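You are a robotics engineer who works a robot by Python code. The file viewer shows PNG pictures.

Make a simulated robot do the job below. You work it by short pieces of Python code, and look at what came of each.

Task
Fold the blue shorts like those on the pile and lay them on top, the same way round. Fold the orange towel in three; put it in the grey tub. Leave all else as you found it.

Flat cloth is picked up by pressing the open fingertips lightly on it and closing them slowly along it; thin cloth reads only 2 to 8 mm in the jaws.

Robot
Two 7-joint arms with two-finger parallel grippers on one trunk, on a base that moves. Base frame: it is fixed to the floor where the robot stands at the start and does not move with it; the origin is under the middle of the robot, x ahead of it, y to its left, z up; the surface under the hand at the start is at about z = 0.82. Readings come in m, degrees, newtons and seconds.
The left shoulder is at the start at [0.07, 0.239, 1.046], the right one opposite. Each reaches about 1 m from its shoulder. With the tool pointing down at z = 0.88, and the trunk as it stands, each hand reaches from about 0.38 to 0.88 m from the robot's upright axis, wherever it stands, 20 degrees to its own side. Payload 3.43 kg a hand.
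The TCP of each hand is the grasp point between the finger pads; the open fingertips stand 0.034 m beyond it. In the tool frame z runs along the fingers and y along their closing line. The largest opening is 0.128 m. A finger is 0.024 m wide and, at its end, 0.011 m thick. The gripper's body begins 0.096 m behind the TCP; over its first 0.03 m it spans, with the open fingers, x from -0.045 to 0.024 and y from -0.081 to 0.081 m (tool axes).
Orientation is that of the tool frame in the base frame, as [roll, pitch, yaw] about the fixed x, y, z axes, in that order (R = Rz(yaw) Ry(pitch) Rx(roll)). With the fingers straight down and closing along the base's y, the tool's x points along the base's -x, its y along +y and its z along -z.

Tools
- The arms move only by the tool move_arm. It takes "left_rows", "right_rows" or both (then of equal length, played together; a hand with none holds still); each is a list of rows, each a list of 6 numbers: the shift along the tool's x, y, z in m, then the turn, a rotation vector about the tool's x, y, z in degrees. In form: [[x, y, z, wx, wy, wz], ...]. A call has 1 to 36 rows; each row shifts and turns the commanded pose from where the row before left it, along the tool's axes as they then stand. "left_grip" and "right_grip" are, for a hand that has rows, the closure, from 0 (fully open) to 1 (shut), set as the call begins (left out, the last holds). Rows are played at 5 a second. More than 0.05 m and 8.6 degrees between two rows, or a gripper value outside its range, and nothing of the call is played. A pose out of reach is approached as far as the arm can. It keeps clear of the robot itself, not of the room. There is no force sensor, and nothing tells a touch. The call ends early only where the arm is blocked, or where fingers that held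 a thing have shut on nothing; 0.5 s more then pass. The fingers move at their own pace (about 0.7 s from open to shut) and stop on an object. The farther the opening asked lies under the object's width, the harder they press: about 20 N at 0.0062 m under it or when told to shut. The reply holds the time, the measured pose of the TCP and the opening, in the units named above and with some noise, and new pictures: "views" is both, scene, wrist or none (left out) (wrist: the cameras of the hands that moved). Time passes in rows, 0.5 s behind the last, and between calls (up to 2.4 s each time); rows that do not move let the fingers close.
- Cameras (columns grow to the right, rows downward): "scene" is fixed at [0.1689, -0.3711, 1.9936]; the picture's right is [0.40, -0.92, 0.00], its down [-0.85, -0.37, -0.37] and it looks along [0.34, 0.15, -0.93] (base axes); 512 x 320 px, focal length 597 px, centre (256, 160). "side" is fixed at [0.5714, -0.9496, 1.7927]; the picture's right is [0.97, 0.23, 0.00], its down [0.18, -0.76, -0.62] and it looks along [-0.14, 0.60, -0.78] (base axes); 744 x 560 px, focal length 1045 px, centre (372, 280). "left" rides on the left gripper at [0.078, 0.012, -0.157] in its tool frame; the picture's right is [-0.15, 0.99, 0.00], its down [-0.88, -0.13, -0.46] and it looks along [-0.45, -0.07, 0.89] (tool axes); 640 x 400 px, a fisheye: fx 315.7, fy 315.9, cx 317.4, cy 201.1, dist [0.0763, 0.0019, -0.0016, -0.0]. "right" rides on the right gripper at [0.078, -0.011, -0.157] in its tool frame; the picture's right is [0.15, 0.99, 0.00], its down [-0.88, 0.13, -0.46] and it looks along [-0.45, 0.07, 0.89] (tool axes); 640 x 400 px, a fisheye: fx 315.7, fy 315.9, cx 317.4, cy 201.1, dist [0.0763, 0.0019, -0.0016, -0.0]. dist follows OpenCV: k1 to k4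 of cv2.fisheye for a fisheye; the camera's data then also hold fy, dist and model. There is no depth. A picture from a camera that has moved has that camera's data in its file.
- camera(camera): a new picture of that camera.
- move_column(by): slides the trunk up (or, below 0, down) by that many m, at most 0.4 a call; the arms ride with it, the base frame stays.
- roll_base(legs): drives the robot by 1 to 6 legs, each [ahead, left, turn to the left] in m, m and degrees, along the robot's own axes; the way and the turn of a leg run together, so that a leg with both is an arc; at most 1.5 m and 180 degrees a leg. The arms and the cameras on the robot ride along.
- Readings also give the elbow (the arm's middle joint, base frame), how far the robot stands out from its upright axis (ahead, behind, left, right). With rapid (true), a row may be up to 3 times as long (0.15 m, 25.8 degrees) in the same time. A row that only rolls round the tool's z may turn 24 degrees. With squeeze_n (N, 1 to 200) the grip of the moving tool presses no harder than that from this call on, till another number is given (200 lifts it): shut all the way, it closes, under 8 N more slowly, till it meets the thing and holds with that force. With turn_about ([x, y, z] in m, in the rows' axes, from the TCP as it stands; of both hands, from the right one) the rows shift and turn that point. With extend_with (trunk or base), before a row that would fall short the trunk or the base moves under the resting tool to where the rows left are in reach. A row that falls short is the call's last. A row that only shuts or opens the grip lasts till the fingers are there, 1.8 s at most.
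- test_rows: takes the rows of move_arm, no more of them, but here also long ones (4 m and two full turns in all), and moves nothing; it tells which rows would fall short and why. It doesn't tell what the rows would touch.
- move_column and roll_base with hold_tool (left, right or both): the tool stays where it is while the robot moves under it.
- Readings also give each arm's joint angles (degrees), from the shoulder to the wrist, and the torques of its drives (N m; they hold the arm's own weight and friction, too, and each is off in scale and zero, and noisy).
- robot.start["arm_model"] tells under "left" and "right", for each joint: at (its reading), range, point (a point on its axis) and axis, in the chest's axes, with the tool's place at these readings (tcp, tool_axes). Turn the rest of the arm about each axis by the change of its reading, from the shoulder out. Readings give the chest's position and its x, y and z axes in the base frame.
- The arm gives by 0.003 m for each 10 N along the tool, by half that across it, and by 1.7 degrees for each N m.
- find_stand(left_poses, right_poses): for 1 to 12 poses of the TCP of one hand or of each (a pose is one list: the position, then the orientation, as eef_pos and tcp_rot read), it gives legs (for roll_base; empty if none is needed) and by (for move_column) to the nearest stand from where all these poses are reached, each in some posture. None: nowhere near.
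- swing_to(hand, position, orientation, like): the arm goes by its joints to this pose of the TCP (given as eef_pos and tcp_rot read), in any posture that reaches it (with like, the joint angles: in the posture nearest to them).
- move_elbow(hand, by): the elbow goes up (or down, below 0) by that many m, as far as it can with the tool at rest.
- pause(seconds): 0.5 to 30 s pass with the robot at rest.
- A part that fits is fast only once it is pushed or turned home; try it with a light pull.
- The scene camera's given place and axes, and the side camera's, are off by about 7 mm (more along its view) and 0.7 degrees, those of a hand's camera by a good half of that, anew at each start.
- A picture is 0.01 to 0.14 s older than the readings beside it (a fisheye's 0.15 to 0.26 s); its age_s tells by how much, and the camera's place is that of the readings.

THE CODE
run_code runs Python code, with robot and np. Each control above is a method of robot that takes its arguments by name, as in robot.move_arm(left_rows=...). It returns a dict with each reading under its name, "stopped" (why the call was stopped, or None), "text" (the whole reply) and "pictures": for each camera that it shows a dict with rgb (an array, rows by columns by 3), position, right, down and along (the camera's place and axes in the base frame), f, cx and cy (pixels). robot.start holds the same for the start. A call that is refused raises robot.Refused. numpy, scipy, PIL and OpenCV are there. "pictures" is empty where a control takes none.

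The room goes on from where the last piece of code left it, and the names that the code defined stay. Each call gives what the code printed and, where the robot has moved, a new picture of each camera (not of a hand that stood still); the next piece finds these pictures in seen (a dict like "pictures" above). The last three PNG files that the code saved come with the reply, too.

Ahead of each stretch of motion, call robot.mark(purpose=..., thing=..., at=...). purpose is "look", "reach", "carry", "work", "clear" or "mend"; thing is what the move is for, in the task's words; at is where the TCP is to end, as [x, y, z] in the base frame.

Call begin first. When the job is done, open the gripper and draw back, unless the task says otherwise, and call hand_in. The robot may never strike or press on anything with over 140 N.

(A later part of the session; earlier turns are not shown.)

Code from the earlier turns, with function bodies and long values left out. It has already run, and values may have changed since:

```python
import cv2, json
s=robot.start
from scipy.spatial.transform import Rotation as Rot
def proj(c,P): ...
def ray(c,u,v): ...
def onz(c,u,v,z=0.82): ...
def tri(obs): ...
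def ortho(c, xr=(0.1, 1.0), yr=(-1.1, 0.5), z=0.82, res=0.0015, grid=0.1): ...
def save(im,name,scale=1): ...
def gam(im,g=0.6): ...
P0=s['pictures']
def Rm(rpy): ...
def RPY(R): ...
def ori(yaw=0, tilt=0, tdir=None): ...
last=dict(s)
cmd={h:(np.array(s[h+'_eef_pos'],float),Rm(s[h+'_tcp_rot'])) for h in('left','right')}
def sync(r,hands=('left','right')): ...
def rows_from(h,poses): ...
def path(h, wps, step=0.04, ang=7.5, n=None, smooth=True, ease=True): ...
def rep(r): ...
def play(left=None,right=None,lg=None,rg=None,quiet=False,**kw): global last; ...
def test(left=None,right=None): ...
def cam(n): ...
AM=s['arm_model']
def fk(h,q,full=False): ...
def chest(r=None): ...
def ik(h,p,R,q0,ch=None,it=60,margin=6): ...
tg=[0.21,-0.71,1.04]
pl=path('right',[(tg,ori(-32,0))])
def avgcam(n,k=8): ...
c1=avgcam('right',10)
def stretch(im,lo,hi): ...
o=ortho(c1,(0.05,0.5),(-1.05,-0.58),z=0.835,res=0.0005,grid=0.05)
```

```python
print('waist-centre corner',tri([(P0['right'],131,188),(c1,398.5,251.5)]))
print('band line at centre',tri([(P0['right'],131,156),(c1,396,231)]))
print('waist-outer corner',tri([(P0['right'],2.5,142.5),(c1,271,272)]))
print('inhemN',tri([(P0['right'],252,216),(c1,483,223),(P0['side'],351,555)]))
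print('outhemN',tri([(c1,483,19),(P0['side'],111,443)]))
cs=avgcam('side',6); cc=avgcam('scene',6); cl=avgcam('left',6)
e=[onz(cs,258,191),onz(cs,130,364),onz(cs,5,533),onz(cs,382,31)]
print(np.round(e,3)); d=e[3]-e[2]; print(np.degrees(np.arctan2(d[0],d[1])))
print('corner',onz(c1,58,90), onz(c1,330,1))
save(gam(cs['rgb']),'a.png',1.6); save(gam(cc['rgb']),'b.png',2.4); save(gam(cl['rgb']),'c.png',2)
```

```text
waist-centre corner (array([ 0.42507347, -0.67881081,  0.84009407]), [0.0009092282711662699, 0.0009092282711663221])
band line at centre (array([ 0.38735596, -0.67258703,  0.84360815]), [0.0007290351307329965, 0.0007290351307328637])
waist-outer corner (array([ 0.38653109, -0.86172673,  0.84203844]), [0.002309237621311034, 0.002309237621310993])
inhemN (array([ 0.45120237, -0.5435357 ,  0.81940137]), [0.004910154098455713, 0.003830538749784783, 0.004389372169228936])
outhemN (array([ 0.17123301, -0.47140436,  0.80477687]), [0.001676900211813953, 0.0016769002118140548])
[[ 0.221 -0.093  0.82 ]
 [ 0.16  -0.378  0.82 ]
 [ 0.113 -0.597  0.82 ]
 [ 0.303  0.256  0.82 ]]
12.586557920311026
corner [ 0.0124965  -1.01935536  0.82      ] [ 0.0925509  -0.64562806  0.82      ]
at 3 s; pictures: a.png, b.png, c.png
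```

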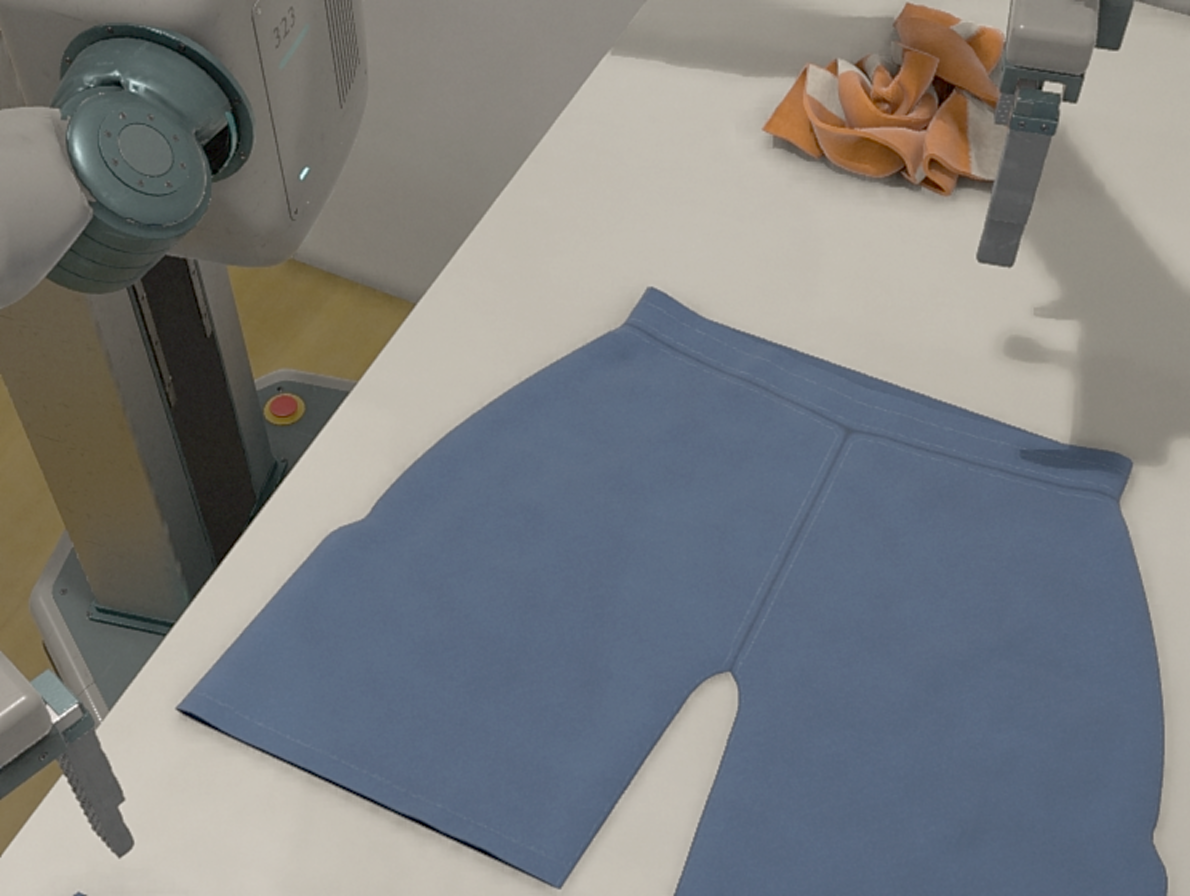

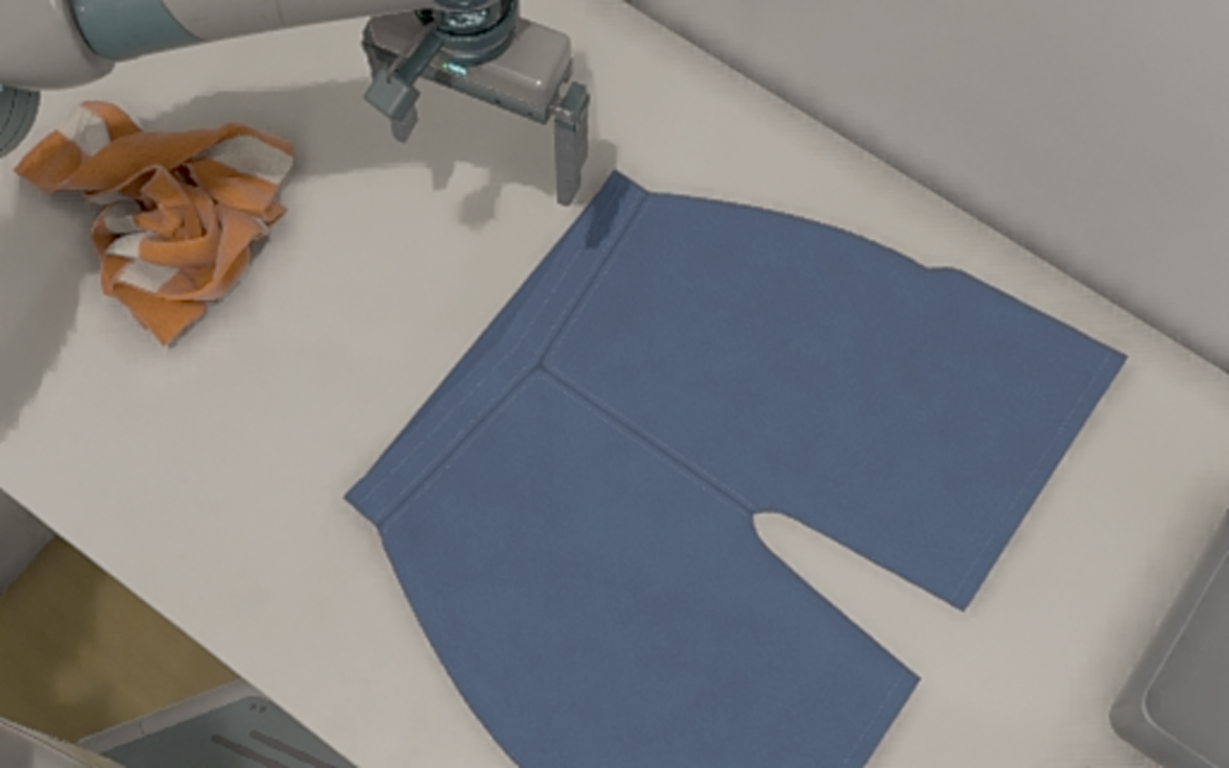

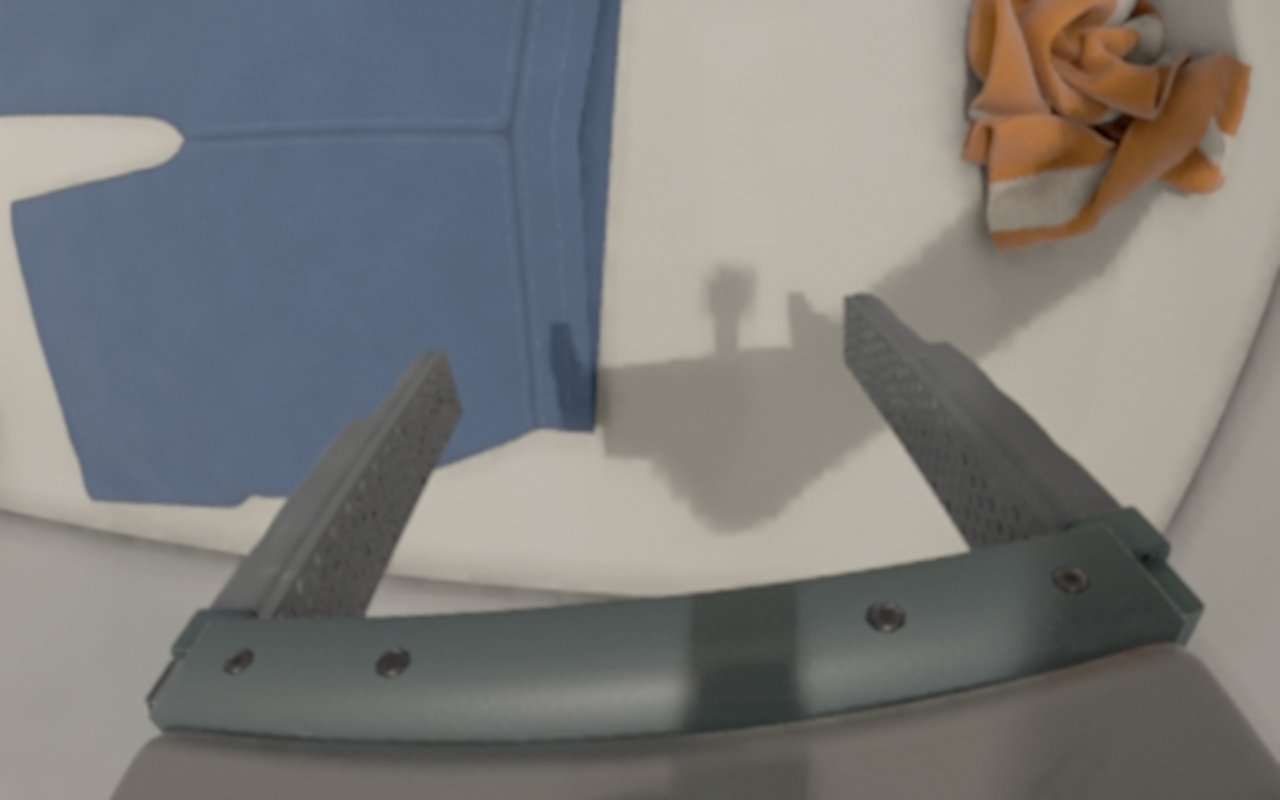

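```python
TH=-12.5
Rt=Rot.from_euler('z',TH,degrees=True)
def W(u,v,z): return Rt.apply([u,v,z])
def T(p): return Rt.inv().apply(np.asarray(p,float))
def O(yaw=0,tilt=0,tdir=None): return Rt*ori(yaw,tilt,tdir)
def tz(c,u,v,z=0.825): return T(onz(c,u,v,z)).round(4)
def orthoT(c,ur=(0.15,1.0),vr=(-1.05,0.65),z=0.825,res=0.0015,grid=0.1):
    c2=dict(c)
    for k in('position','right','down','along'): c2[k]=T(c[k])
    return ortho(c2,ur,vr,z,res,grid)
print('side: waistN',tz(cs,406,179.5),'waistF',tz(cs,708,288),'crotch',tz(cs,457,420),'bandC',tz(cs,530,269),'hemNo',tz(cs,110,443),'hemNi',tz(cs,350,555))
print('left: waistF',tz(cl,297,215),'crotch',tz(cl,92,70),'bandC',tz(cl,254,66),'hemFo',tz(cl,45,249),'hemFi',tz(cl,6,101))
print('right: hemNo',tz(c1,483,19),'hemNi',tz(c1,483,223),'crotch',tz(c1,578,220))
print('scene: hemFo',tz(cc,469.5,148.5),'hemFi',tz(cc,401.5,254),'hemNi',tz(cc,383,283),'crotch',tz(cc,314,214),'waistF',tz(cc,257,71),'waistN',tz(cc,143.5,207),'wall',tz(cc,262,0,.82),tz(cc,511,156,.82))
print('left wall',tz(cl,0,256,.82),tz(cl,300,298,.82),tz(cl,600,240,.82),tz(cl,638,140,.82))
print('pile',[tz(c1,*p,0.842) for p in[(398.5,251.5),(271,272),(375,58),(151,106)]],[tz(c1,*p,0.832) for p in [(196,242),(182,235),(243,235)]])
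import time as _t
def stand(u,v,hd,dz):
    Rb=Rot.from_euler('z',TH+hd,degrees=True).as_matrix()
    return (W(u,v,1.046+dz),Rb)
def tipTCP(tip,R):  # TCP for a fingertip-centre place (table frame)
    return W(*tip)-0.034*R.apply([0,0,1])
def margin(h,q):
    rg=np.array(AM[h]['range']); return np.minimum(q-rg[:,0],rg[:,1]-q).min()
def chain(h,poses,q0,ch):
    q=q0;m=1e9;err=0;Q=[]
    for p,R in poses:
        q,e,a=ik(h,p,R,q,ch,it=40); m=min(m,margin(h,q)); err=max(err,e+a*0.003);Q.append(q)
    return err,m,Q
def foldposes(R_,v,t0,t1,n=7):
    out=[]
    for k in np.linspace(0,1,n):
        R=O(0,t0+(t1-t0)*k); out.append((tipTCP([0.594+R_*np.cos(np.pi*k),v,0.825+0.8*R_*np.sin(np.pi*k)],R),R))
    return out
t=_t.time()
for st in [(0.02,-0.17,0,0.0),(0.02,-0.17,0,0.15),(0.02,-0.17,0,0.25),(0.02,-0.1,0,0.2),(0.0,-0.1,0,0.25),(0.0,-0.05,0,0.15),(0,0,12.5,0.15),(0,0,12.5,0.25)]:
    for t0,t1 in[(25,25),(30,45)]:
        a=chain('right',foldposes(0.305,-0.42,t0,t1),s['right_joint angles'],stand(*st))
        b=chain('left',foldposes(0.185,0.04,10,t1),s['left_joint angles'],stand(*st))
        print(st,t0,t1,'R',round(a[0],3),round(a[1]),a[2][0].round(),a[2][-1].round(),'L',round(b[0],3),round(b[1]),b[2][-1].round())
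print(_t.time()-t)
```

```text
side: waistN [0.3989 0.0532 0.825 ] waistF [0.7914 0.0472 0.825 ] crotch [ 0.5954 -0.2456  0.825 ] bandC [ 0.5931 -0.0165  0.825 ] hemNo [ 0.2776 -0.4297  0.825 ] hemNi [ 0.5603 -0.4314  0.825 ]
left: waistF [0.7918 0.0464 0.825 ] crotch [ 0.5939 -0.2407  0.825 ] bandC [ 0.5938 -0.0147  0.825 ] hemFo [ 0.9068 -0.4367  0.825 ] hemFi [ 0.6271 -0.4272  0.825 ]
right: hemNo [ 0.2703 -0.4357  0.825 ] hemNi [ 0.5496 -0.4359  0.825 ] crotch [ 0.584  -0.2493  0.825 ]
scene: hemFo [ 0.904  -0.4061  0.825 ] hemFi [ 0.6244 -0.4063  0.825 ] hemNi [ 0.5541 -0.4066  0.825 ] crotch [ 0.5907 -0.2202  0.825 ] waistF [0.7908 0.0682 0.825 ] waistN [0.3984 0.0694 0.825 ] wall [0.9548 0.1727 0.82  ] [ 0.9432 -0.4858  0.82  ]
left wall [ 0.954 -0.609  0.82 ] [0.9567 0.0575 0.82  ] [0.8155 0.6256 0.82  ] [0.6137 0.6151 0.82  ]
pile [array([ 0.5593, -0.571 ,  0.842 ]), array([ 0.561 , -0.7569,  0.842 ]), array([ 0.3007, -0.5745,  0.842 ]), array([ 0.2967, -0.8402,  0.842 ])] [array([ 0.4973, -0.8565,  0.832 ]), array([ 0.4821, -0.8737,  0.832 ]), array([ 0.4975, -0.7821,  0.832 ])]
(0.02, -0.17, 0, 0.0) 25 25 R 0.377 1 [ -65.  146.   52.   64.  -75.   50. -143.] [ -43.   93.   57.  143. -101.   89.  -83.] L 0.181 1 [ 116.   49. -112.  143.   70.  -83.  114.]
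(0.02, -0.17, 0, 0.0) 30 45 R 0.569 1 [ -65.  146.   51.   70.  -83.   45. -135.] [ -65.  -19.   32.  143. -145.   73. -171.] L 0.347 1 [ 115.   43. -131.  143.   35. -105.  136.]
(0.02, -0.17, 0, 0.15) 25 25 R 0.55 1 [ -65.  146.   38.   68.  -76.   32. -135.] [ -65.  146.   -5.  143. -163.  110.  -14.] L 0.132 1 [  86.   45. -122.  143.   34.  -90.  117.]
(0.02, -0.17, 0, 0.15) 30 45 R 0.683 1 [ -65.  146.   37.   72.  -90.   28. -121.] [ -65.  146.  -22.  143. -163.  114.   55.] L 0.221 1 [  44.   50.  -99.  143.   -9. -111.   93.]
(0.02, -0.17, 0, 0.25) 25 25 R 0.666 1 [ -65.  146.   32.   69.  -84.   22. -123.] [ -65.  146.  -13.  143. -163.  114.   15.] L 0.055 1 [  69.   45. -122.  143.   19.  -87.  113.]
(0.02, -0.17, 0, 0.25) 30 45 R 0.722 1 [ -65.  146.   31.   72. -107.   19. -101.] [ -65.  146.  -15.  143. -163.  114.   60.] L 0.103 1 [  49.   46. -120.  143.  -17. -100.  108.]
(0.02, -0.1, 0, 0.2) 25 25 R 0.312 1 [ -65.  146.   30.   64.  -64.   24. -147.] [ -44.   49.    1.  143. -163.   87. -134.] L 0.062 1 [  80.   28. -125.  143.   32.  -93.  128.]
(0.02, -0.1, 0, 0.2) 30 45 R 0.404 1 [ -65.  146.   29.   68.  -82.   18. -130.] [ -59.   13.   15.  143. -163.   53. -171.] L 0.122 1 [  78.   10. -146.  143.   11. -114.  151.]
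(0.0, -0.1, 0, 0.25) 25 25 R 0.399 1 [ -65.  146.   27.   60.  -59.   19. -150.] [ -65.  112.    2.  143. -163.   73.  -58.] L 0.0 1 [  73.   30. -123.  140.   26.  -89.  121.]
(0.0, -0.1, 0, 0.25) 30 45 R 0.388 1 [ -65.  146.   27.   65.  -81.   13. -128.] [ -52.   13.   11.  143. -163.   51. -171.] L 0.045 1 [  55.   31. -122.  140.   -7. -108.  115.]
(0.0, -0.05, 0, 0.15) 25 25 R 0.281 1 [ -65.  146.   29.   55.  -47.   30. -167.] [ -45.   47.   26.  143. -140.   90. -143.] L 0.026 1 [  92.   17. -122.  143.   46.  -89.  135.]
(0.0, -0.05, 0, 0.15) 30 45 R 0.282 1 [ -65.  146.   28.   60.  -56.   22. -158.] [ -60.   24.   29.  143. -154.   58. -164.] L 0.091 1 [  89.   -0. -140.  143.   29. -110.  160.]
(0, 0, 12.5, 0.15) 25 25 R 0.191 1 [ -65.  138.   22.   59.  -44.   28. -171.] [  79.  134. -126.  143. -149.   49. -128.] L 0.0 7 [  91.    1. -116.  133.   52.  -84.  127.]
(0, 0, 12.5, 0.15) 30 45 R 0.231 1 [ -65.  139.   16.   63.  -43.   18. -171.] [  93.  146. -141.  143. -163.   31. -140.] L 0.0 5 [  89.  -10. -129.  138.   32. -103.  145.]
(0, 0, 12.5, 0.25) 25 25 R 0.313 1 [ -65.  137.   23.   59.  -43.   20. -171.] [ 111.  146. -146.  143. -149.   59. -153.] L 0.01 1 [  71.    6. -116.  125.   36.  -91.  116.]
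(0, 0, 12.5, 0.25) 30 45 R 0.291 1 [ -65.  138.   17.   63.  -42.   10. -171.] [  41.   88. -145.  138.  -59.  -78. -171.] L 0.01 1 [  69.   -1. -130.  127.   14. -105.  130.]
1.2411608695983887
at 3 s; pictures: none, as the robot has not moved
```

```python
rng=np.random.default_rng(0)
def sols(h,p,R,ch,n=25):
    rg=np.array(AM[h]['range']); out=[]
    for i in range(n):
        q0=rg[:,0]+(rg[:,1]-rg[:,0])*rng.uniform(0.15,0.85,7)
        q,e,a=ik(h,p,R,q0,ch,it=60)
        if e<1e-3 and a<0.3: out.append(q)
    return out
def elbow(h,q,ch): return ch[0]+ch[1]@fk(h,q,True)[2][3]
t=_t.time()
for st in [(0.02,-0.17,0,0.0),(0.02,-0.17,0,0.2),(0.02,-0.1,0,0.1),(0.02,-0.1,0,0.25),(0,0,12.5,0.0)]:
  for t0,t1 in[(22,22),(30,45)]:
    ps=foldposes(0.305,-0.42,t0,t1); ch=stand(*st)
    S=sols('right',*ps[0],ch)
    res=sorted([chain('right',ps,q,ch) for q in S],key=lambda a:(round(a[0],3),-a[1]))
    print(st,t0,t1,len(S),[(round(a[0],3),round(a[1]),a[2][0].round(),a[2][-1].round()) for a in res[:1]])
print(_t.time()-t)
```

```text
(0.02, -0.17, 0, 0.0) 22 22 16 [(np.float64(0.258), 1, array([ 70.,  -7.,  19.,  54., -18., -99., -11.]), array([  79.,  -22.,   56.,  143., -106., -114., -142.]))]
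(0.02, -0.17, 0, 0.0) 30 45 14 [(np.float64(0.403), 1, array([ 62.,  -1.,   4.,  66.,  -2., -98.,  -3.]), array([ 109.,  -18.,  123.,  143.,  -57., -114., -171.]))]
(0.02, -0.17, 0, 0.2) 22 22 21 [(np.float64(0.305), 1, array([ 60.,  13., -37.,  45.,  33., -75.,  15.]), array([  57.,   61., -121.,  143.,    7., -100.,  106.]))]
(0.02, -0.17, 0, 0.2) 30 45 20 [(np.float64(0.303), 1, array([ 49.,  -2.,   7.,  58.,  -5., -77.,  -5.]), array([  33.,  -22.,  133.,  143.,   47., -114.,  -97.]))]
(0.02, -0.1, 0, 0.1) 22 22 14 [(np.float64(0.312), 1, array([ 63.,  -1.,  20.,  51., -13., -90., -15.]), array([ 100.,  -15.,  131.,  143.,  -46., -100., -162.]))]
(0.02, -0.1, 0, 0.1) 30 45 17 [(np.float64(0.284), 1, array([ 56.,   0.,  15.,  63.,  -6., -88., -13.]), array([  72.,   13.,  146.,  143.,  -37., -114., -171.]))]
(0.02, -0.1, 0, 0.25) 22 22 17 [(np.float64(0.243), 1, array([  81.,   -6.,  124.,   35., -102.,  -44.,  -33.]), array([  69.,  -18.,  142.,  143.,  -17., -106., -146.]))]
(0.02, -0.1, 0, 0.25) 30 45 21 [(np.float64(0.216), 1, array([ 84., -11., 127.,  50., -83., -35., -55.]), array([  26.,  -22.,  119.,  143.,   39., -114.,  -96.]))]
(0, 0, 12.5, 0.0) 22 22 17 [(np.float64(0.15), 1, array([ 77.,  50., -55.,  54.,  64., -84.,  11.]), array([110., 140., -85., 143.,  90., -92.,  32.]))]
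(0, 0, 12.5, 0.0) 30 45 18 [(np.float64(0.148), 1, array([  61.,   19.,   27.,   66.,   -5., -100.,  -23.]), array([ 129.,   49.,   85.,  143.,  -89.,  -99., -171.]))]
10.22270131111145
at 3 s; pictures: none, as the robot has not moved
```

```python
def pose(u,v,z,yaw=0,tilt=0,tdir=None):
    R=O(yaw,tilt,tdir); return (tipTCP([u,v,z],R),R)
def chain2(h,items,q0):
    q=np.array(q0,float); 
    for ps,ch in items:
        q,e,a=ik(h,*ps,q,ch,it=60)
        print('   ',h,T(ps[0]).round(2),'err',round(e,3),round(a,1),'q',q.round(),'m',round(margin(h,q)),'elb',T(elbow(h,q,ch)).round(2))
    return q
for dz in(0.12,0.2):
  for ub in(-0.22,-0.28):
    A=stand(0.02,-0.19,0,dz);B=stand(ub,-0.19,0,dz);S0=stand(0,0,12.5,dz); d=0.02-ub
    print('dz',dz,'ub',ub)
    chain2('right',[(pose(0.72,-0.42,0.95,0,20),S0),(pose(0.72,-0.42,0.95,0,20),A),(pose(0.89,-0.417,0.825,0,22),A),(pose(0.72,-0.39,1.0,0,30),A),(pose(0.72-d,-0.39,1.0,0,30),B),(pose(0.29,-0.39,0.835,0,48),B)],[77,50,-65,70,70,-90,11])
    chain2('left',[((cmd['left'][0]+[0,0,dz],cmd['left'][1]),S0),((cmd['left'][0]+[0,0,dz],cmd['left'][1]),A),(pose(0.775,0.03,0.825,0,0),A),(pose(0.72,0.0,0.93,0,20),A),(pose(0.72-d,0,0.93,0,20),B),(pose(0.41,0,0.835,0,45),B)],last['left_joint angles'])
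```

```text
dz 0.12 ub -0.22
    right [ 0.71 -0.42  0.98] err 0.0 0.0 q [ 69.  74. -59.  99.  75. -86.  34.] m 29 elb [ 0.34 -0.58  1.13]
    right [ 0.71 -0.42  0.98] err 0.0 0.0 q [ 83.  41. -74. 101.  70. -92.  57.] m 23 elb [ 0.43 -0.68  1.13]
    right [ 0.88 -0.42  0.86] err 0.0 0.0 q [ 77.  23. -76.  56.  63. -71.  33.] m 44 elb [ 0.48 -0.56  1.08]
    right [ 0.7  -0.39  1.03] err 0.0 0.0 q [ 86.  40. -74. 109.  64. -91.  65.] m 24 elb [ 0.43 -0.68  1.15]
    right [ 0.46 -0.39  1.03] err 0.0 0.0 q [ 86.  41. -74. 109.  64. -91.  65.] m 24 elb [ 0.19 -0.68  1.16]
    right [ 0.26 -0.39  0.86] err 0.035 5.0 q [ 64.  49. -98. 143.  11. -98.  97.] m 1 elb [ 0.12 -0.73  1.03]
    left [0.65 0.06 1.18] err 0.0 0.0 q [ 120.   -3. -106.   56.  124.  -94.   56.] m 20 elb [0.39 0.28 1.37]
    left [0.65 0.06 1.18] err 0.0 0.0 q [ 129.   34. -117.   84.  121.  -91.   55.] m 24 elb [0.38 0.27 1.39]
    left [0.78 0.03 0.86] err 0.0 0.0 q [  97.   22. -120.   62.  109.  -70.   34.] m 27 elb [0.49 0.19 1.2 ]
    left [ 0.71 -0.    0.96] err 0.0 0.0 q [ 113.   32. -122.  101.   87.  -60.   68.] m 25 elb [0.44 0.26 1.3 ]
    left [0.47 0.   0.96] err 0.0 0.0 q [ 113.   32. -122.  101.   87.  -60.   68.] m 25 elb [0.2  0.26 1.3 ]
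    left [ 0.39 -0.    0.86] err 0.0 0.0 q [  94.   39. -122.  128.   26.  -74.  109.] m 16 elb [0.2  0.3  1.18]
dz 0.12 ub -0.28
    right [ 0.71 -0.42  0.98] err 0.0 0.0 q [ 69.  74. -59.  99.  75. -86.  34.] m 29 elb [ 0.34 -0.58  1.13]
    right [ 0.71 -0.42  0.98] err 0.0 0.0 q [ 83.  41. -74. 101.  70. -92.  57.] m 23 elb [ 0.43 -0.68  1.13]
    right [ 0.88 -0.42  0.86] err 0.0 0.0 q [ 77.  23. -76.  56.  63. -71.  33.] m 44 elb [ 0.48 -0.56  1.08]
    right [ 0.7  -0.39  1.03] err 0.0 0.0 q [ 86.  40. -74. 109.  64. -91.  65.] m 24 elb [ 0.43 -0.68  1.15]
    right [ 0.4  -0.39  1.03] err 0.0 0.0 q [ 86.  41. -74. 109.  64. -91.  65.] m 24 elb [ 0.13 -0.68  1.16]
    right [ 0.26 -0.39  0.86] err 0.0 0.0 q [ 62.  49. -89. 139.  15. -90.  90.] m 5 elb [ 0.06 -0.73  1.03]
    left [0.65 0.06 1.18] err 0.0 0.0 q [ 120.   -3. -106.   56.  124.  -94.   56.] m 20 elb [0.39 0.28 1.37]
    left [0.65 0.06 1.18] err 0.0 0.0 q [ 129.   34. -117.   84.  121.  -91.   55.] m 24 elb [0.38 0.27 1.39]
    left [0.78 0.03 0.86] err 0.0 0.0 q [  97.   22. -120.   62.  109.  -70.   34.] m 27 elb [0.49 0.19 1.2 ]
    left [ 0.71 -0.    0.96] err 0.0 0.0 q [ 113.   32. -122.  101.   87.  -60.   68.] m 25 elb [0.44 0.26 1.3 ]
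    left [ 0.41 -0.    0.96] err 0.0 0.0 q [ 113.   32. -122.  101.   87.  -60.   68.] m 25 elb [0.14 0.26 1.3 ]
    left [ 0.39 -0.    0.86] err 0.0 0.0 q [  96.   37. -122.  118.   30.  -65.  105.] m 25 elb [0.14 0.29 1.19]
dz 0.2 ub -0.22
    right [ 0.71 -0.42  0.98] err 0.0 0.0 q [ 61.  75. -61.  99.  71. -76.  36.] m 39 elb [ 0.33 -0.58  1.19]
    right [ 0.71 -0.42  0.98] err 0.0 0.0 q [ 69.  40. -66. 101.  60. -91.  54.] m 24 elb [ 0.42 -0.68  1.14]
    right [ 0.88 -0.42  0.86] err 0.0 0.0 q [ 68.  19. -68.  50.  55. -68.  29.] m 42 elb [ 0.48 -0.54  1.11]
    right [ 0.7  -0.39  1.03] err 0.0 0.0 q [ 72.  40. -68. 110.  54. -91.  62.] m 24 elb [ 0.42 -0.68  1.15]
    right [ 0.46 -0.39  1.03] err 0.0 0.0 q [ 72.  40. -68. 110.  54. -91.  62.] m 24 elb [ 0.18 -0.68  1.15]
    right [ 0.26 -0.39  0.86] err 0.0 0.0 q [ 42.  48. -85. 139.  -2. -91.  87.] m 5 elb [ 0.06 -0.73  1.02]
    left [0.65 0.06 1.26] err 0.0 0.0 q [ 120.   -3. -106.   56.  124.  -94.   56.] m 20 elb [0.39 0.28 1.45]
    left [0.65 0.06 1.26] err 0.0 0.0 q [ 129.   34. -117.   84.  121.  -91.   55.] m 24 elb [0.38 0.27 1.47]
    left [0.78 0.03 0.86] err 0.0 0.0 q [  90.   20. -120.   57.  108.  -65.   33.] m 27 elb [0.5  0.17 1.23]
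    left [ 0.71 -0.    0.96] err 0.0 0.0 q [ 105.   32. -122.  100.   78.  -57.   73.] m 25 elb [0.46 0.26 1.32]
    left [0.47 0.   0.96] err 0.0 0.0 q [ 104.   32. -122.  100.   78.  -57.   73.] m 25 elb [0.22 0.26 1.32]
    left [ 0.39 -0.    0.86] err 0.0 0.0 q [  84.   38. -122.  122.   17.  -72.  111.] m 22 elb [0.2  0.29 1.19]
dz 0.2 ub -0.28
    right [ 0.71 -0.42  0.98] err 0.0 0.0 q [ 61.  75. -61.  99.  71. -76.  36.] m 39 elb [ 0.33 -0.58  1.19]
    right [ 0.71 -0.42  0.98] err 0.0 0.0 q [ 69.  40. -66. 101.  60. -91.  54.] m 24 elb [ 0.42 -0.68  1.14]
    right [ 0.88 -0.42  0.86] err 0.0 0.0 q [ 68.  19. -68.  50.  55. -68.  29.] m 42 elb [ 0.48 -0.54  1.11]
    right [ 0.7  -0.39  1.03] err 0.0 0.0 q [ 72.  40. -68. 110.  54. -91.  62.] m 24 elb [ 0.42 -0.68  1.15]
    right [ 0.4  -0.39  1.03] err 0.0 0.0 q [ 72.  40. -68. 110.  54. -91.  62.] m 24 elb [ 0.12 -0.68  1.15]
    right [ 0.26 -0.39  0.86] err 0.0 0.0 q [ 45.  47. -81. 132.   4. -84.  84.] m 12 elb [ 0.02 -0.72  1.03]
    left [0.65 0.06 1.26] err 0.0 0.0 q [ 120.   -3. -106.   56.  124.  -94.   56.] m 20 elb [0.39 0.28 1.45]
    left [0.65 0.06 1.26] err 0.0 0.0 q [ 129.   34. -117.   84.  121.  -91.   55.] m 24 elb [0.38 0.27 1.47]
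    left [0.78 0.03 0.86] err 0.0 0.0 q [  90.   20. -120.   57.  108.  -65.   33.] m 27 elb [0.5  0.17 1.23]
    left [ 0.71 -0.    0.96] err 0.0 0.0 q [ 105.   32. -122.  100.   78.  -57.   73.] m 25 elb [0.46 0.26 1.32]
    left [ 0.41 -0.    0.96] err 0.0 0.0 q [ 104.   32. -122.  100.   78.  -57.   73.] m 25 elb [0.16 0.26 1.32]
    left [ 0.39 -0.    0.86] err 0.0 0.0 q [  86.   36. -122.  112.   21.  -64.  108.] m 25 elb [0.15 0.28 1.2 ]
at 3 s; pictures: none, as the robot has not moved
```

```python
pR=pose(0.73,-0.42,0.97,0,20)
robot.mark(purpose='reach',thing='blue shorts (far hem and waist corners)',at=pR[0].tolist())
r=robot.move_column(by=0.17,hold_tool='left'); last=r; sync(r); rep(r)
r=robot.swing_to(hand='right',position=pR[0].tolist(),orientation=RPY(pR[1]).tolist(),like=[66,72,-66,99,75,-78,35]); last=r; sync(r); rep(r)
```

```text
t 5.8 stopped None
left [0.6468, -0.0775, 1.0551] [179.8, -0.3, -179.9] w 0.1281 q [105.4, 1.9, -103.3, 72.0, 108.8, -83.2, 67.2] elb [0.486, 0.222, 1.323] tq [29.51, 3.88, 8.2, -4.33, 0.25, -0.13, -0.41]
right [0.2087, -0.7093, 1.2102] [-179.8, 0.0, 148.2] w 0.1281 q [49.0, 129.4, -44.2, 101.8, -63.7, 95.5, -164.3] elb [-0.107, -0.585, 1.401] tq [-3.47, 16.06, 9.84, -3.52, -0.07, 0.05, 0.13]
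base [-0.0001, -0.0002, 0.1] chest [0.003, -0.0029, 1.2162]
t 11.8 stopped None
left [0.6469, -0.0773, 1.0556] [179.8, -0.3, -179.9] w 0.1281 q [105.6, 2.1, -103.2, 72.5, 108.8, -83.1, 67.5] elb [0.485, 0.223, 1.325] tq [29.6, 3.49, 8.43, -4.74, 0.23, -0.27, -0.38]
right [0.6104, -0.5658, 1.0016] [179.9, 20.1, 167.6] w 0.1281 q [66.9, 74.5, -59.4, 99.3, 73.7, -82.4, 35.0] elb [0.207, -0.645, 1.177] tq [15.56, 10.39, 10.34, 0.11, -0.06, 0.3, 0.03]
base [-0.0001, -0.0002, 0.1] chest [0.005, -0.0028, 1.2165]
at 12 s; pictures: scene, right, side
```

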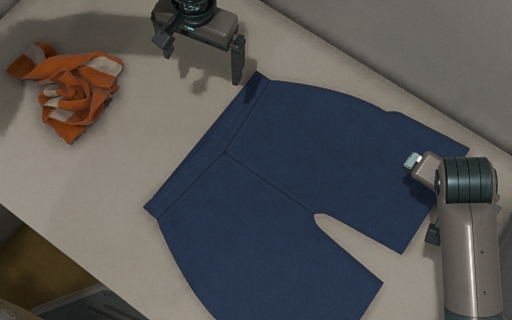

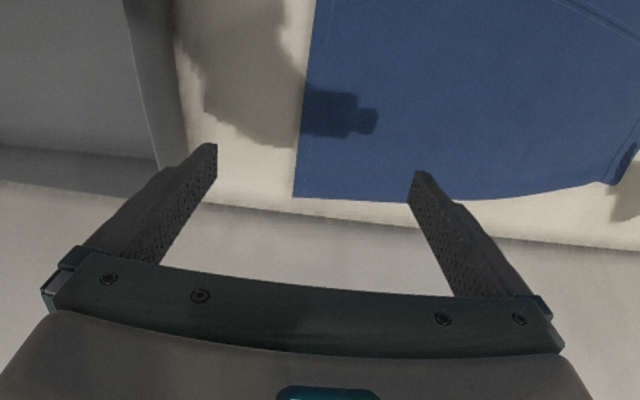

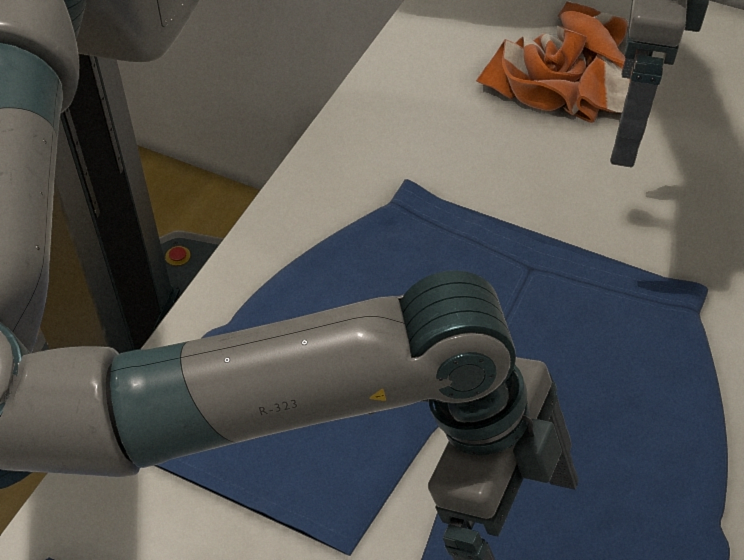

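```python
c2=cam('right')
def leg_to(u,v,hd=0,arc=True):
    x,y,h=last['robot x, y, heading']; tgt=W(u,v,0)
    d=Rot.from_euler('z',-h,degrees=True).apply([tgt[0]-x,tgt[1]-y,0])[:2]
    th=np.radians(TH+hd-h)
    if abs(th)>1e-4 and arc:
        V=np.array([[np.sin(th),-(1-np.cos(th))],[1-np.cos(th),np.sin(th)]])/th; d=np.linalg.solve(V,d)
    return [float(d[0]),float(d[1]),float(np.degrees(th))]
def where():
    x,y,h=last['robot x, y, heading']; print('base T',T([x,y,0]).round(3),round(h-TH,1))
    for hh in('left','right'):
        R=Rm(last[hh+'_tcp_rot']); p=np.array(last[hh+'_eef_pos'])
        print(hh,'tip',T(p+0.034*R.apply([0,0,1])).round(4),'cmdtip',T(cmd[hh][0]+0.034*cmd[hh][1].apply([0,0,1])).round(4),'w',last[hh+'_grip_width'],'elb',T(last[hh+'_elbow']).round(2))
print('hemFo',tz(c2,293,196.5),'wall',tz(c2,300,212,.82), 'waistF',tz(c2,638,150))
lg=leg_to(0.02,-0.19); print(lg)
r=robot.roll_base(legs=[lg],hold_tool='both'); last=r; sync(r); rep(r); where()
```

```text
hemFo [ 0.9077 -0.4366  0.825 ] wall [ 0.9439 -0.4237  0.82  ] waistF [0.7162 0.0343 0.825 ]
[-0.0008942857091642629, -0.19122272701764945, -12.6]
t 16.4 stopped None
left [0.6467, -0.074, 1.056] [-179.8, -0.1, -180.0] w 0.1281 q [110.3, 42.0, -108.5, 97.5, 104.2, -83.4, 64.7] elb [0.469, 0.217, 1.324] tq [25.73, -1.36, 9.1, -3.35, 0.31, -0.36, -0.52]
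right [0.6115, -0.5625, 1.0025] [-179.8, 19.8, 167.4] w 0.1281 q [75.2, 38.9, -66.2, 100.6, 63.9, -95.0, 54.9] elb [0.277, -0.753, 1.139] tq [24.28, 3.26, 10.05, 0.64, -0.28, 0.36, 0.02]
base [-0.0239, -0.1929, -12.5] chest [-0.0162, -0.1901, 1.2163]
base T [ 0.018 -0.194  0.   ] 0.0
left tip [0.6474 0.0676 1.022 ] cmdtip [0.6474 0.0676 1.022 ] w 0.1281 elb [0.41 0.31 1.32]
right tip [ 0.7303 -0.417   0.9705] cmdtip [ 0.7303 -0.417   0.9705] w 0.1281 elb [ 0.43 -0.68  1.14]
at 16 s; pictures: scene, right, left, side
```

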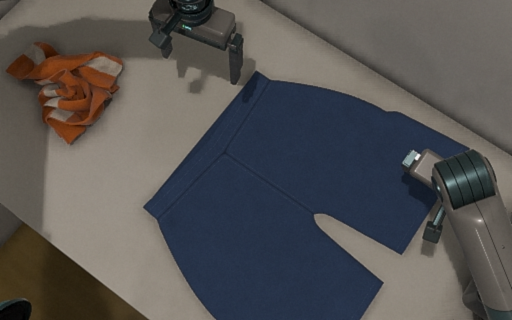

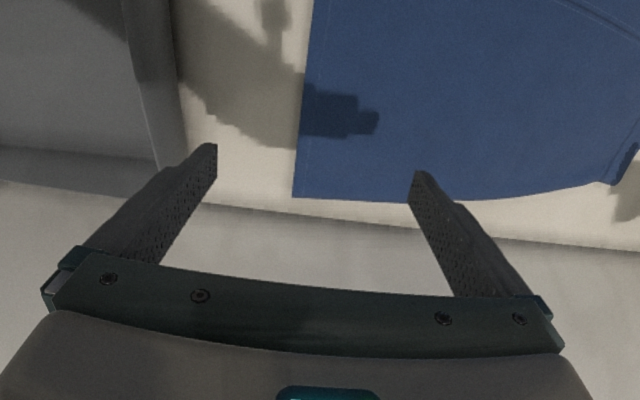

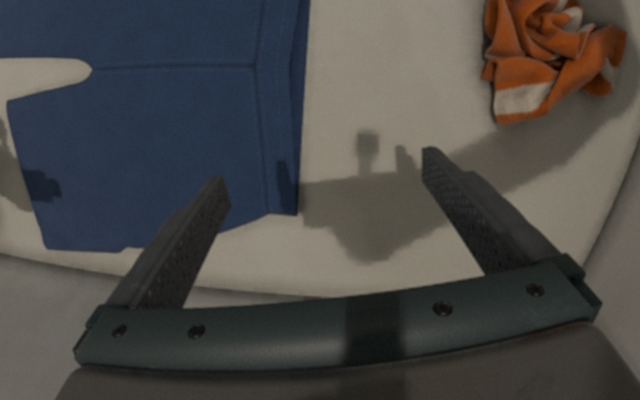

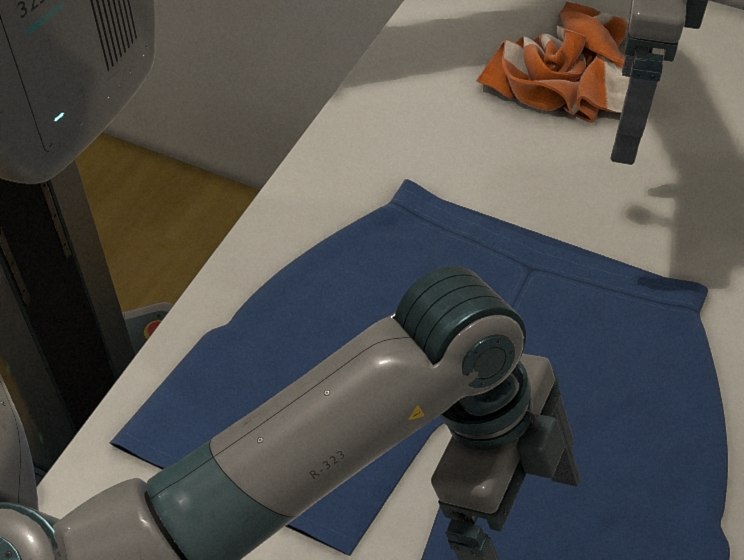

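```python
def G(w): return float(np.clip(1-w/0.128,0,1))
def both(lw,rw,**k):
    a=path('left',lw,**k); b=path('right',rw,**k); n=max(len(a),len(b))
    k=dict(k); k['n']=n
    return path('left',lw,**k),path('right',rw,**k)
L1=pose(0.776,0.0245,0.845,0,0); R1=pose(0.895,-0.414,0.849,0,19)
a,b=both([pose(0.765,0.03,0.89,0,0),L1],[pose(0.875,-0.414,0.89,0,19),R1],step=0.03)
print(len(a),test(a,b))
r=play(a,b,G(0.055),G(0.055)); where()
```

```text
8 every row is in reach
t 19.3 stopped None
left [0.7619, -0.1445, 0.8802] [179.8, 0.1, 167.4] w 0.0548 q [90.9, 24.1, -109.6, 63.5, 99.2, -73.1, 38.0] elb [0.524, 0.085, 1.212] tq [31.88, 2.47, 8.05, -3.05, 0.17, -0.35, -0.38]
right [0.7732, -0.5962, 0.881] [180.0, 18.9, 167.4] w 0.055 q [73.2, 19.7, -68.0, 50.9, 58.4, -75.1, 28.9] elb [0.36, -0.638, 1.109] tq [29.78, 2.54, 7.79, 3.57, -0.16, 0.25, 0.05]
base [-0.0239, -0.1929, -12.5] chest [-0.0153, -0.1906, 1.2168]
base T [ 0.018 -0.194  0.   ] 0.0
left tip [0.7752 0.0239 0.8462] cmdtip [0.776  0.0245 0.845 ] w 0.0548 elb [0.49 0.2  1.21]
right tip [ 0.8949 -0.4147  0.8488] cmdtip [ 0.895 -0.414  0.849] w 0.055 elb [ 0.49 -0.54  1.11]
at 19 s; pictures: scene, right, left, side
```

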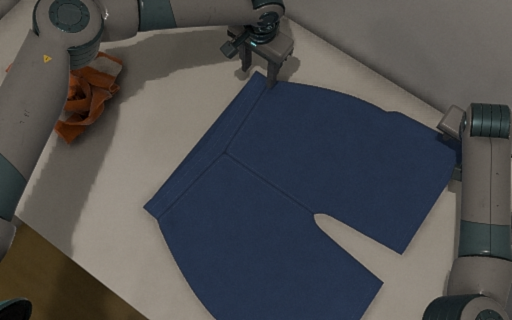

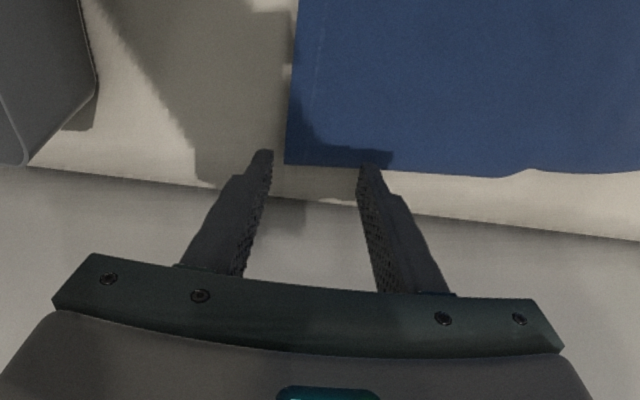

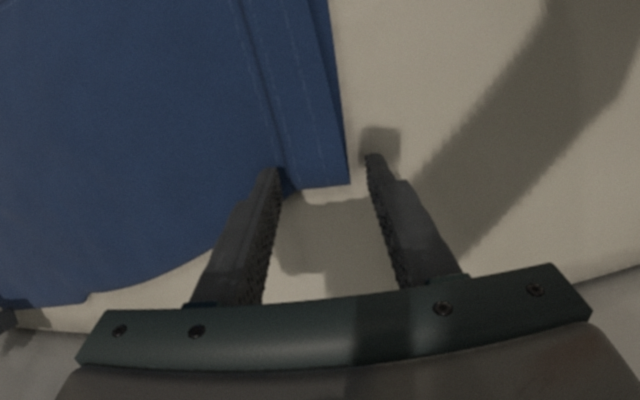

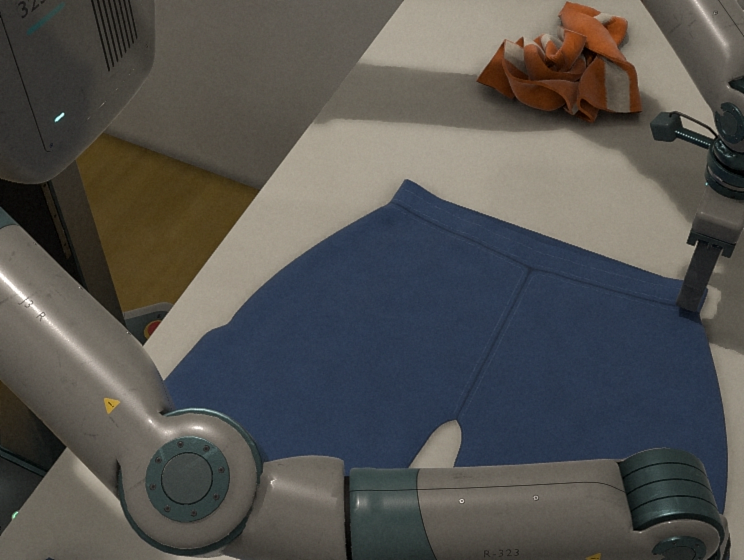

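```python
c3=seen['right']; l3=seen['left']
P,e=tri([(c2,293,196.5),(c3,284.5,164)]); print(T(P),e, tz(c3,284.5,164))
P,e=tri([(cl,297,215),(l3,349.5,183.5)]); print(T(P),e, tz(l3,349.5,183.5))
def tipmarks(h,c,w=None):
    R=cmd[h][1];p=cmd[h][0]; w=w or last[h+'_grip_width']
    return [proj(c,p+R.apply([x,y*w/2,0.034])).round(1) for y in(-1,1) for x in(0.012,-0.012)]
print(tipmarks('right',c3),tipmarks('left',l3))
def crop(c,u0,u1,v0,v1,sc=4,g=0.6): return cv2.resize(gam(c['rgb'][v0:v1,u0:u1],g),None,fx=sc,fy=sc,interpolation=cv2.INTER_CUBIC)
save(np.vstack([crop(c3,200,460,100,230),crop(l3,200,460,100,230)]),'a.png')
```

```text
[ 0.91339911 -0.43784061  0.8202348 ] [0.0012975688281139095, 0.0012975688281137274] [ 0.91   -0.4387  0.825 ]
[0.80675624 0.0459943  0.79925625] [0.0005292198171759806, 0.0005292198171760587] [0.7954 0.0452 0.825 ]
[array([279. , 151.6]), array([275.6, 185.8]), array([364.1, 163.4]), array([356.8, 196.5])] [array([273.5, 162.4]), array([280.8, 195.3]), array([357.7, 150.4]), array([361.1, 184.3])]
at 19 s; pictures: a.png
```

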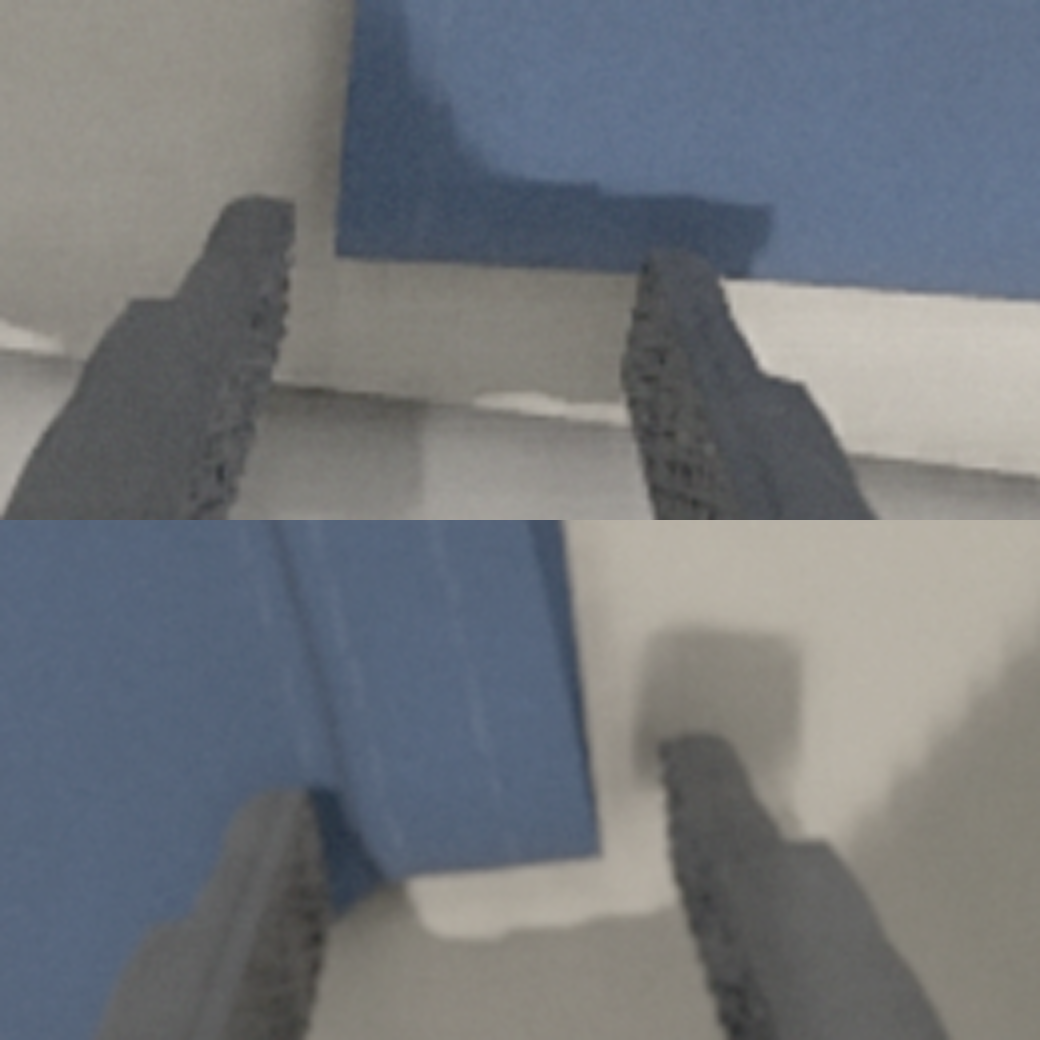

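```python
def fix(c,h):
    c=dict(c); du,dv={'right':(-4,-0.7),'left':(6,5.5)}[h]; c['cx']=c['cx']+du; c['cy']=c['cy']+dv; return c
def tip(h,r=None):
    r=r or last; R=Rm(r[h+'_tcp_rot']); return T(np.array(r[h+'_eef_pos'])+0.034*R.apply([0,0,1]))
def ctip(h): return T(cmd[h][0]+0.034*cmd[h][1].apply([0,0,1]))
def force(h,r,r0):
    q=np.array(r[h+'_joint angles']); P,Q,pts,axs=fk(h,q,True); J=np.cross(axs,P+0.034*Q[:,2]-pts)
    dt=np.array(r[h+'_joint torques'])-np.array(r0[h+'_joint torques'])
    F=np.linalg.lstsq(J,-dt,rcond=None)[0]; return T(chest(r)[1]@F).round(1)
a,b=both([pose(0.776,0.021,0.830,0,0)],[pose(0.896,-0.413,0.834,0,19)],step=0.008)
r0=play(a,b,quiet=True)
print(tip('left').round(4),tip('right').round(4))
for z in(0.826,0.823):
    r=play([pose(0.776,0.021,z,0,0)],[pose(0.896,-0.413,z+0.004,0,19)],quiet=True)
    print(z,tip('left').round(4),force('left',r,r0),tip('right').round(4),force('right',r,r0))
```

```text
[0.7752 0.021  0.8311] [ 0.8967 -0.4137  0.8335]
0.826 [0.7752 0.0212 0.8268] [ 1.5 -0.2 -1.6] [ 0.8959 -0.4142  0.8295] [-0.9 -1.   0.3]
0.823 [0.7751 0.0215 0.8248] [-0.7 -0.2 -0.3] [ 0.8964 -0.4138  0.8269] [-1.9 -0.4  1.6]
at 22 s; pictures: scene, right, left, side
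```

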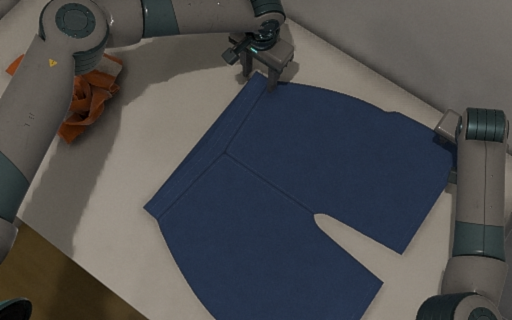

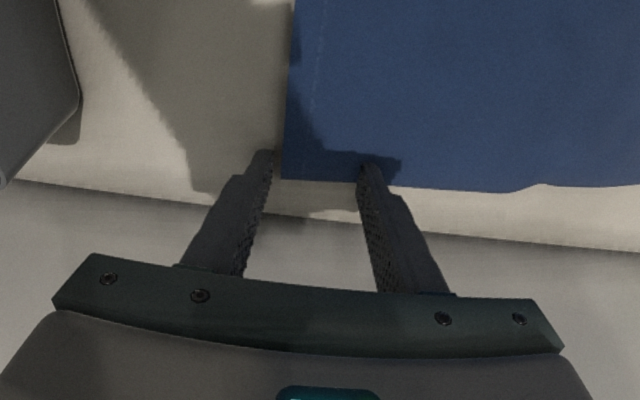

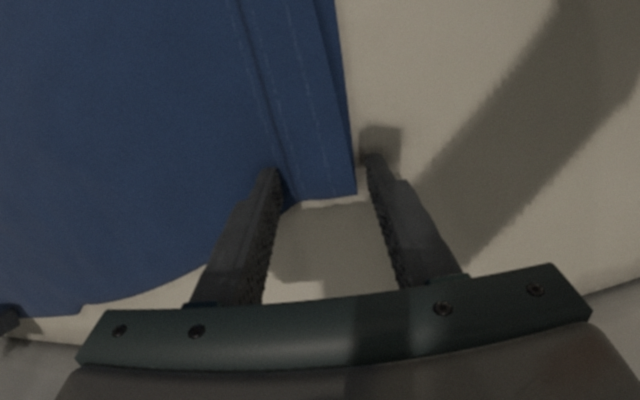

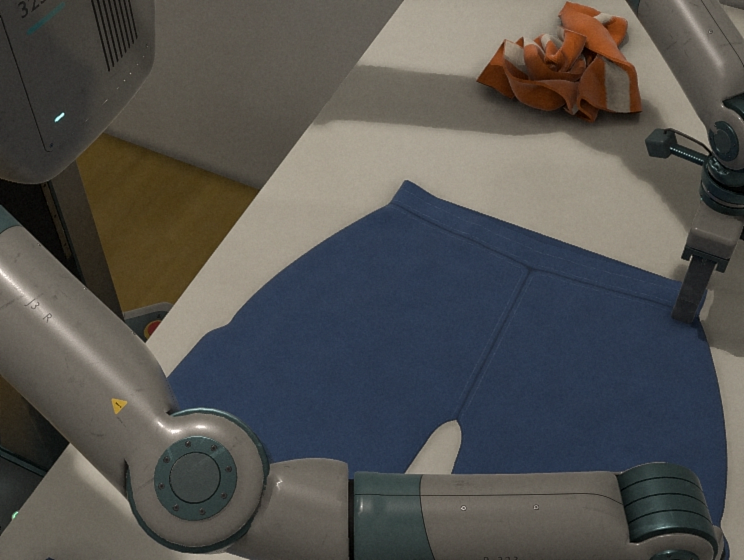

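```python
for z in(0.820,0.8175):
    r=play([pose(0.776,0.021,z,0,0)],[pose(0.896,-0.413,z+0.004,0,19)],quiet=True)
    fl,fr=force('left',r,r0),force('right',r,r0)
    print(z,tip('left').round(4),fl,tip('right').round(4),fr)
    if max(abs(fl[2]),abs(fr[2]))>6: break
save(np.vstack([crop(cam('right'),200,460,100,230),crop(cam('left'),200,460,100,230)]),'a.png')
```

```text
0.82 [0.7755 0.0211 0.8224] [-0.5 -0.6  0.8] [ 0.8959 -0.414   0.8262] [0.6 0.  4.2]
0.8175 [0.7752 0.0211 0.8217] [ 1.6 -0.5  3.8] [ 0.896  -0.4138  0.8259] [-0.2 -1.3  8.1]
at 23 s; pictures: scene, left, side, a.png
```

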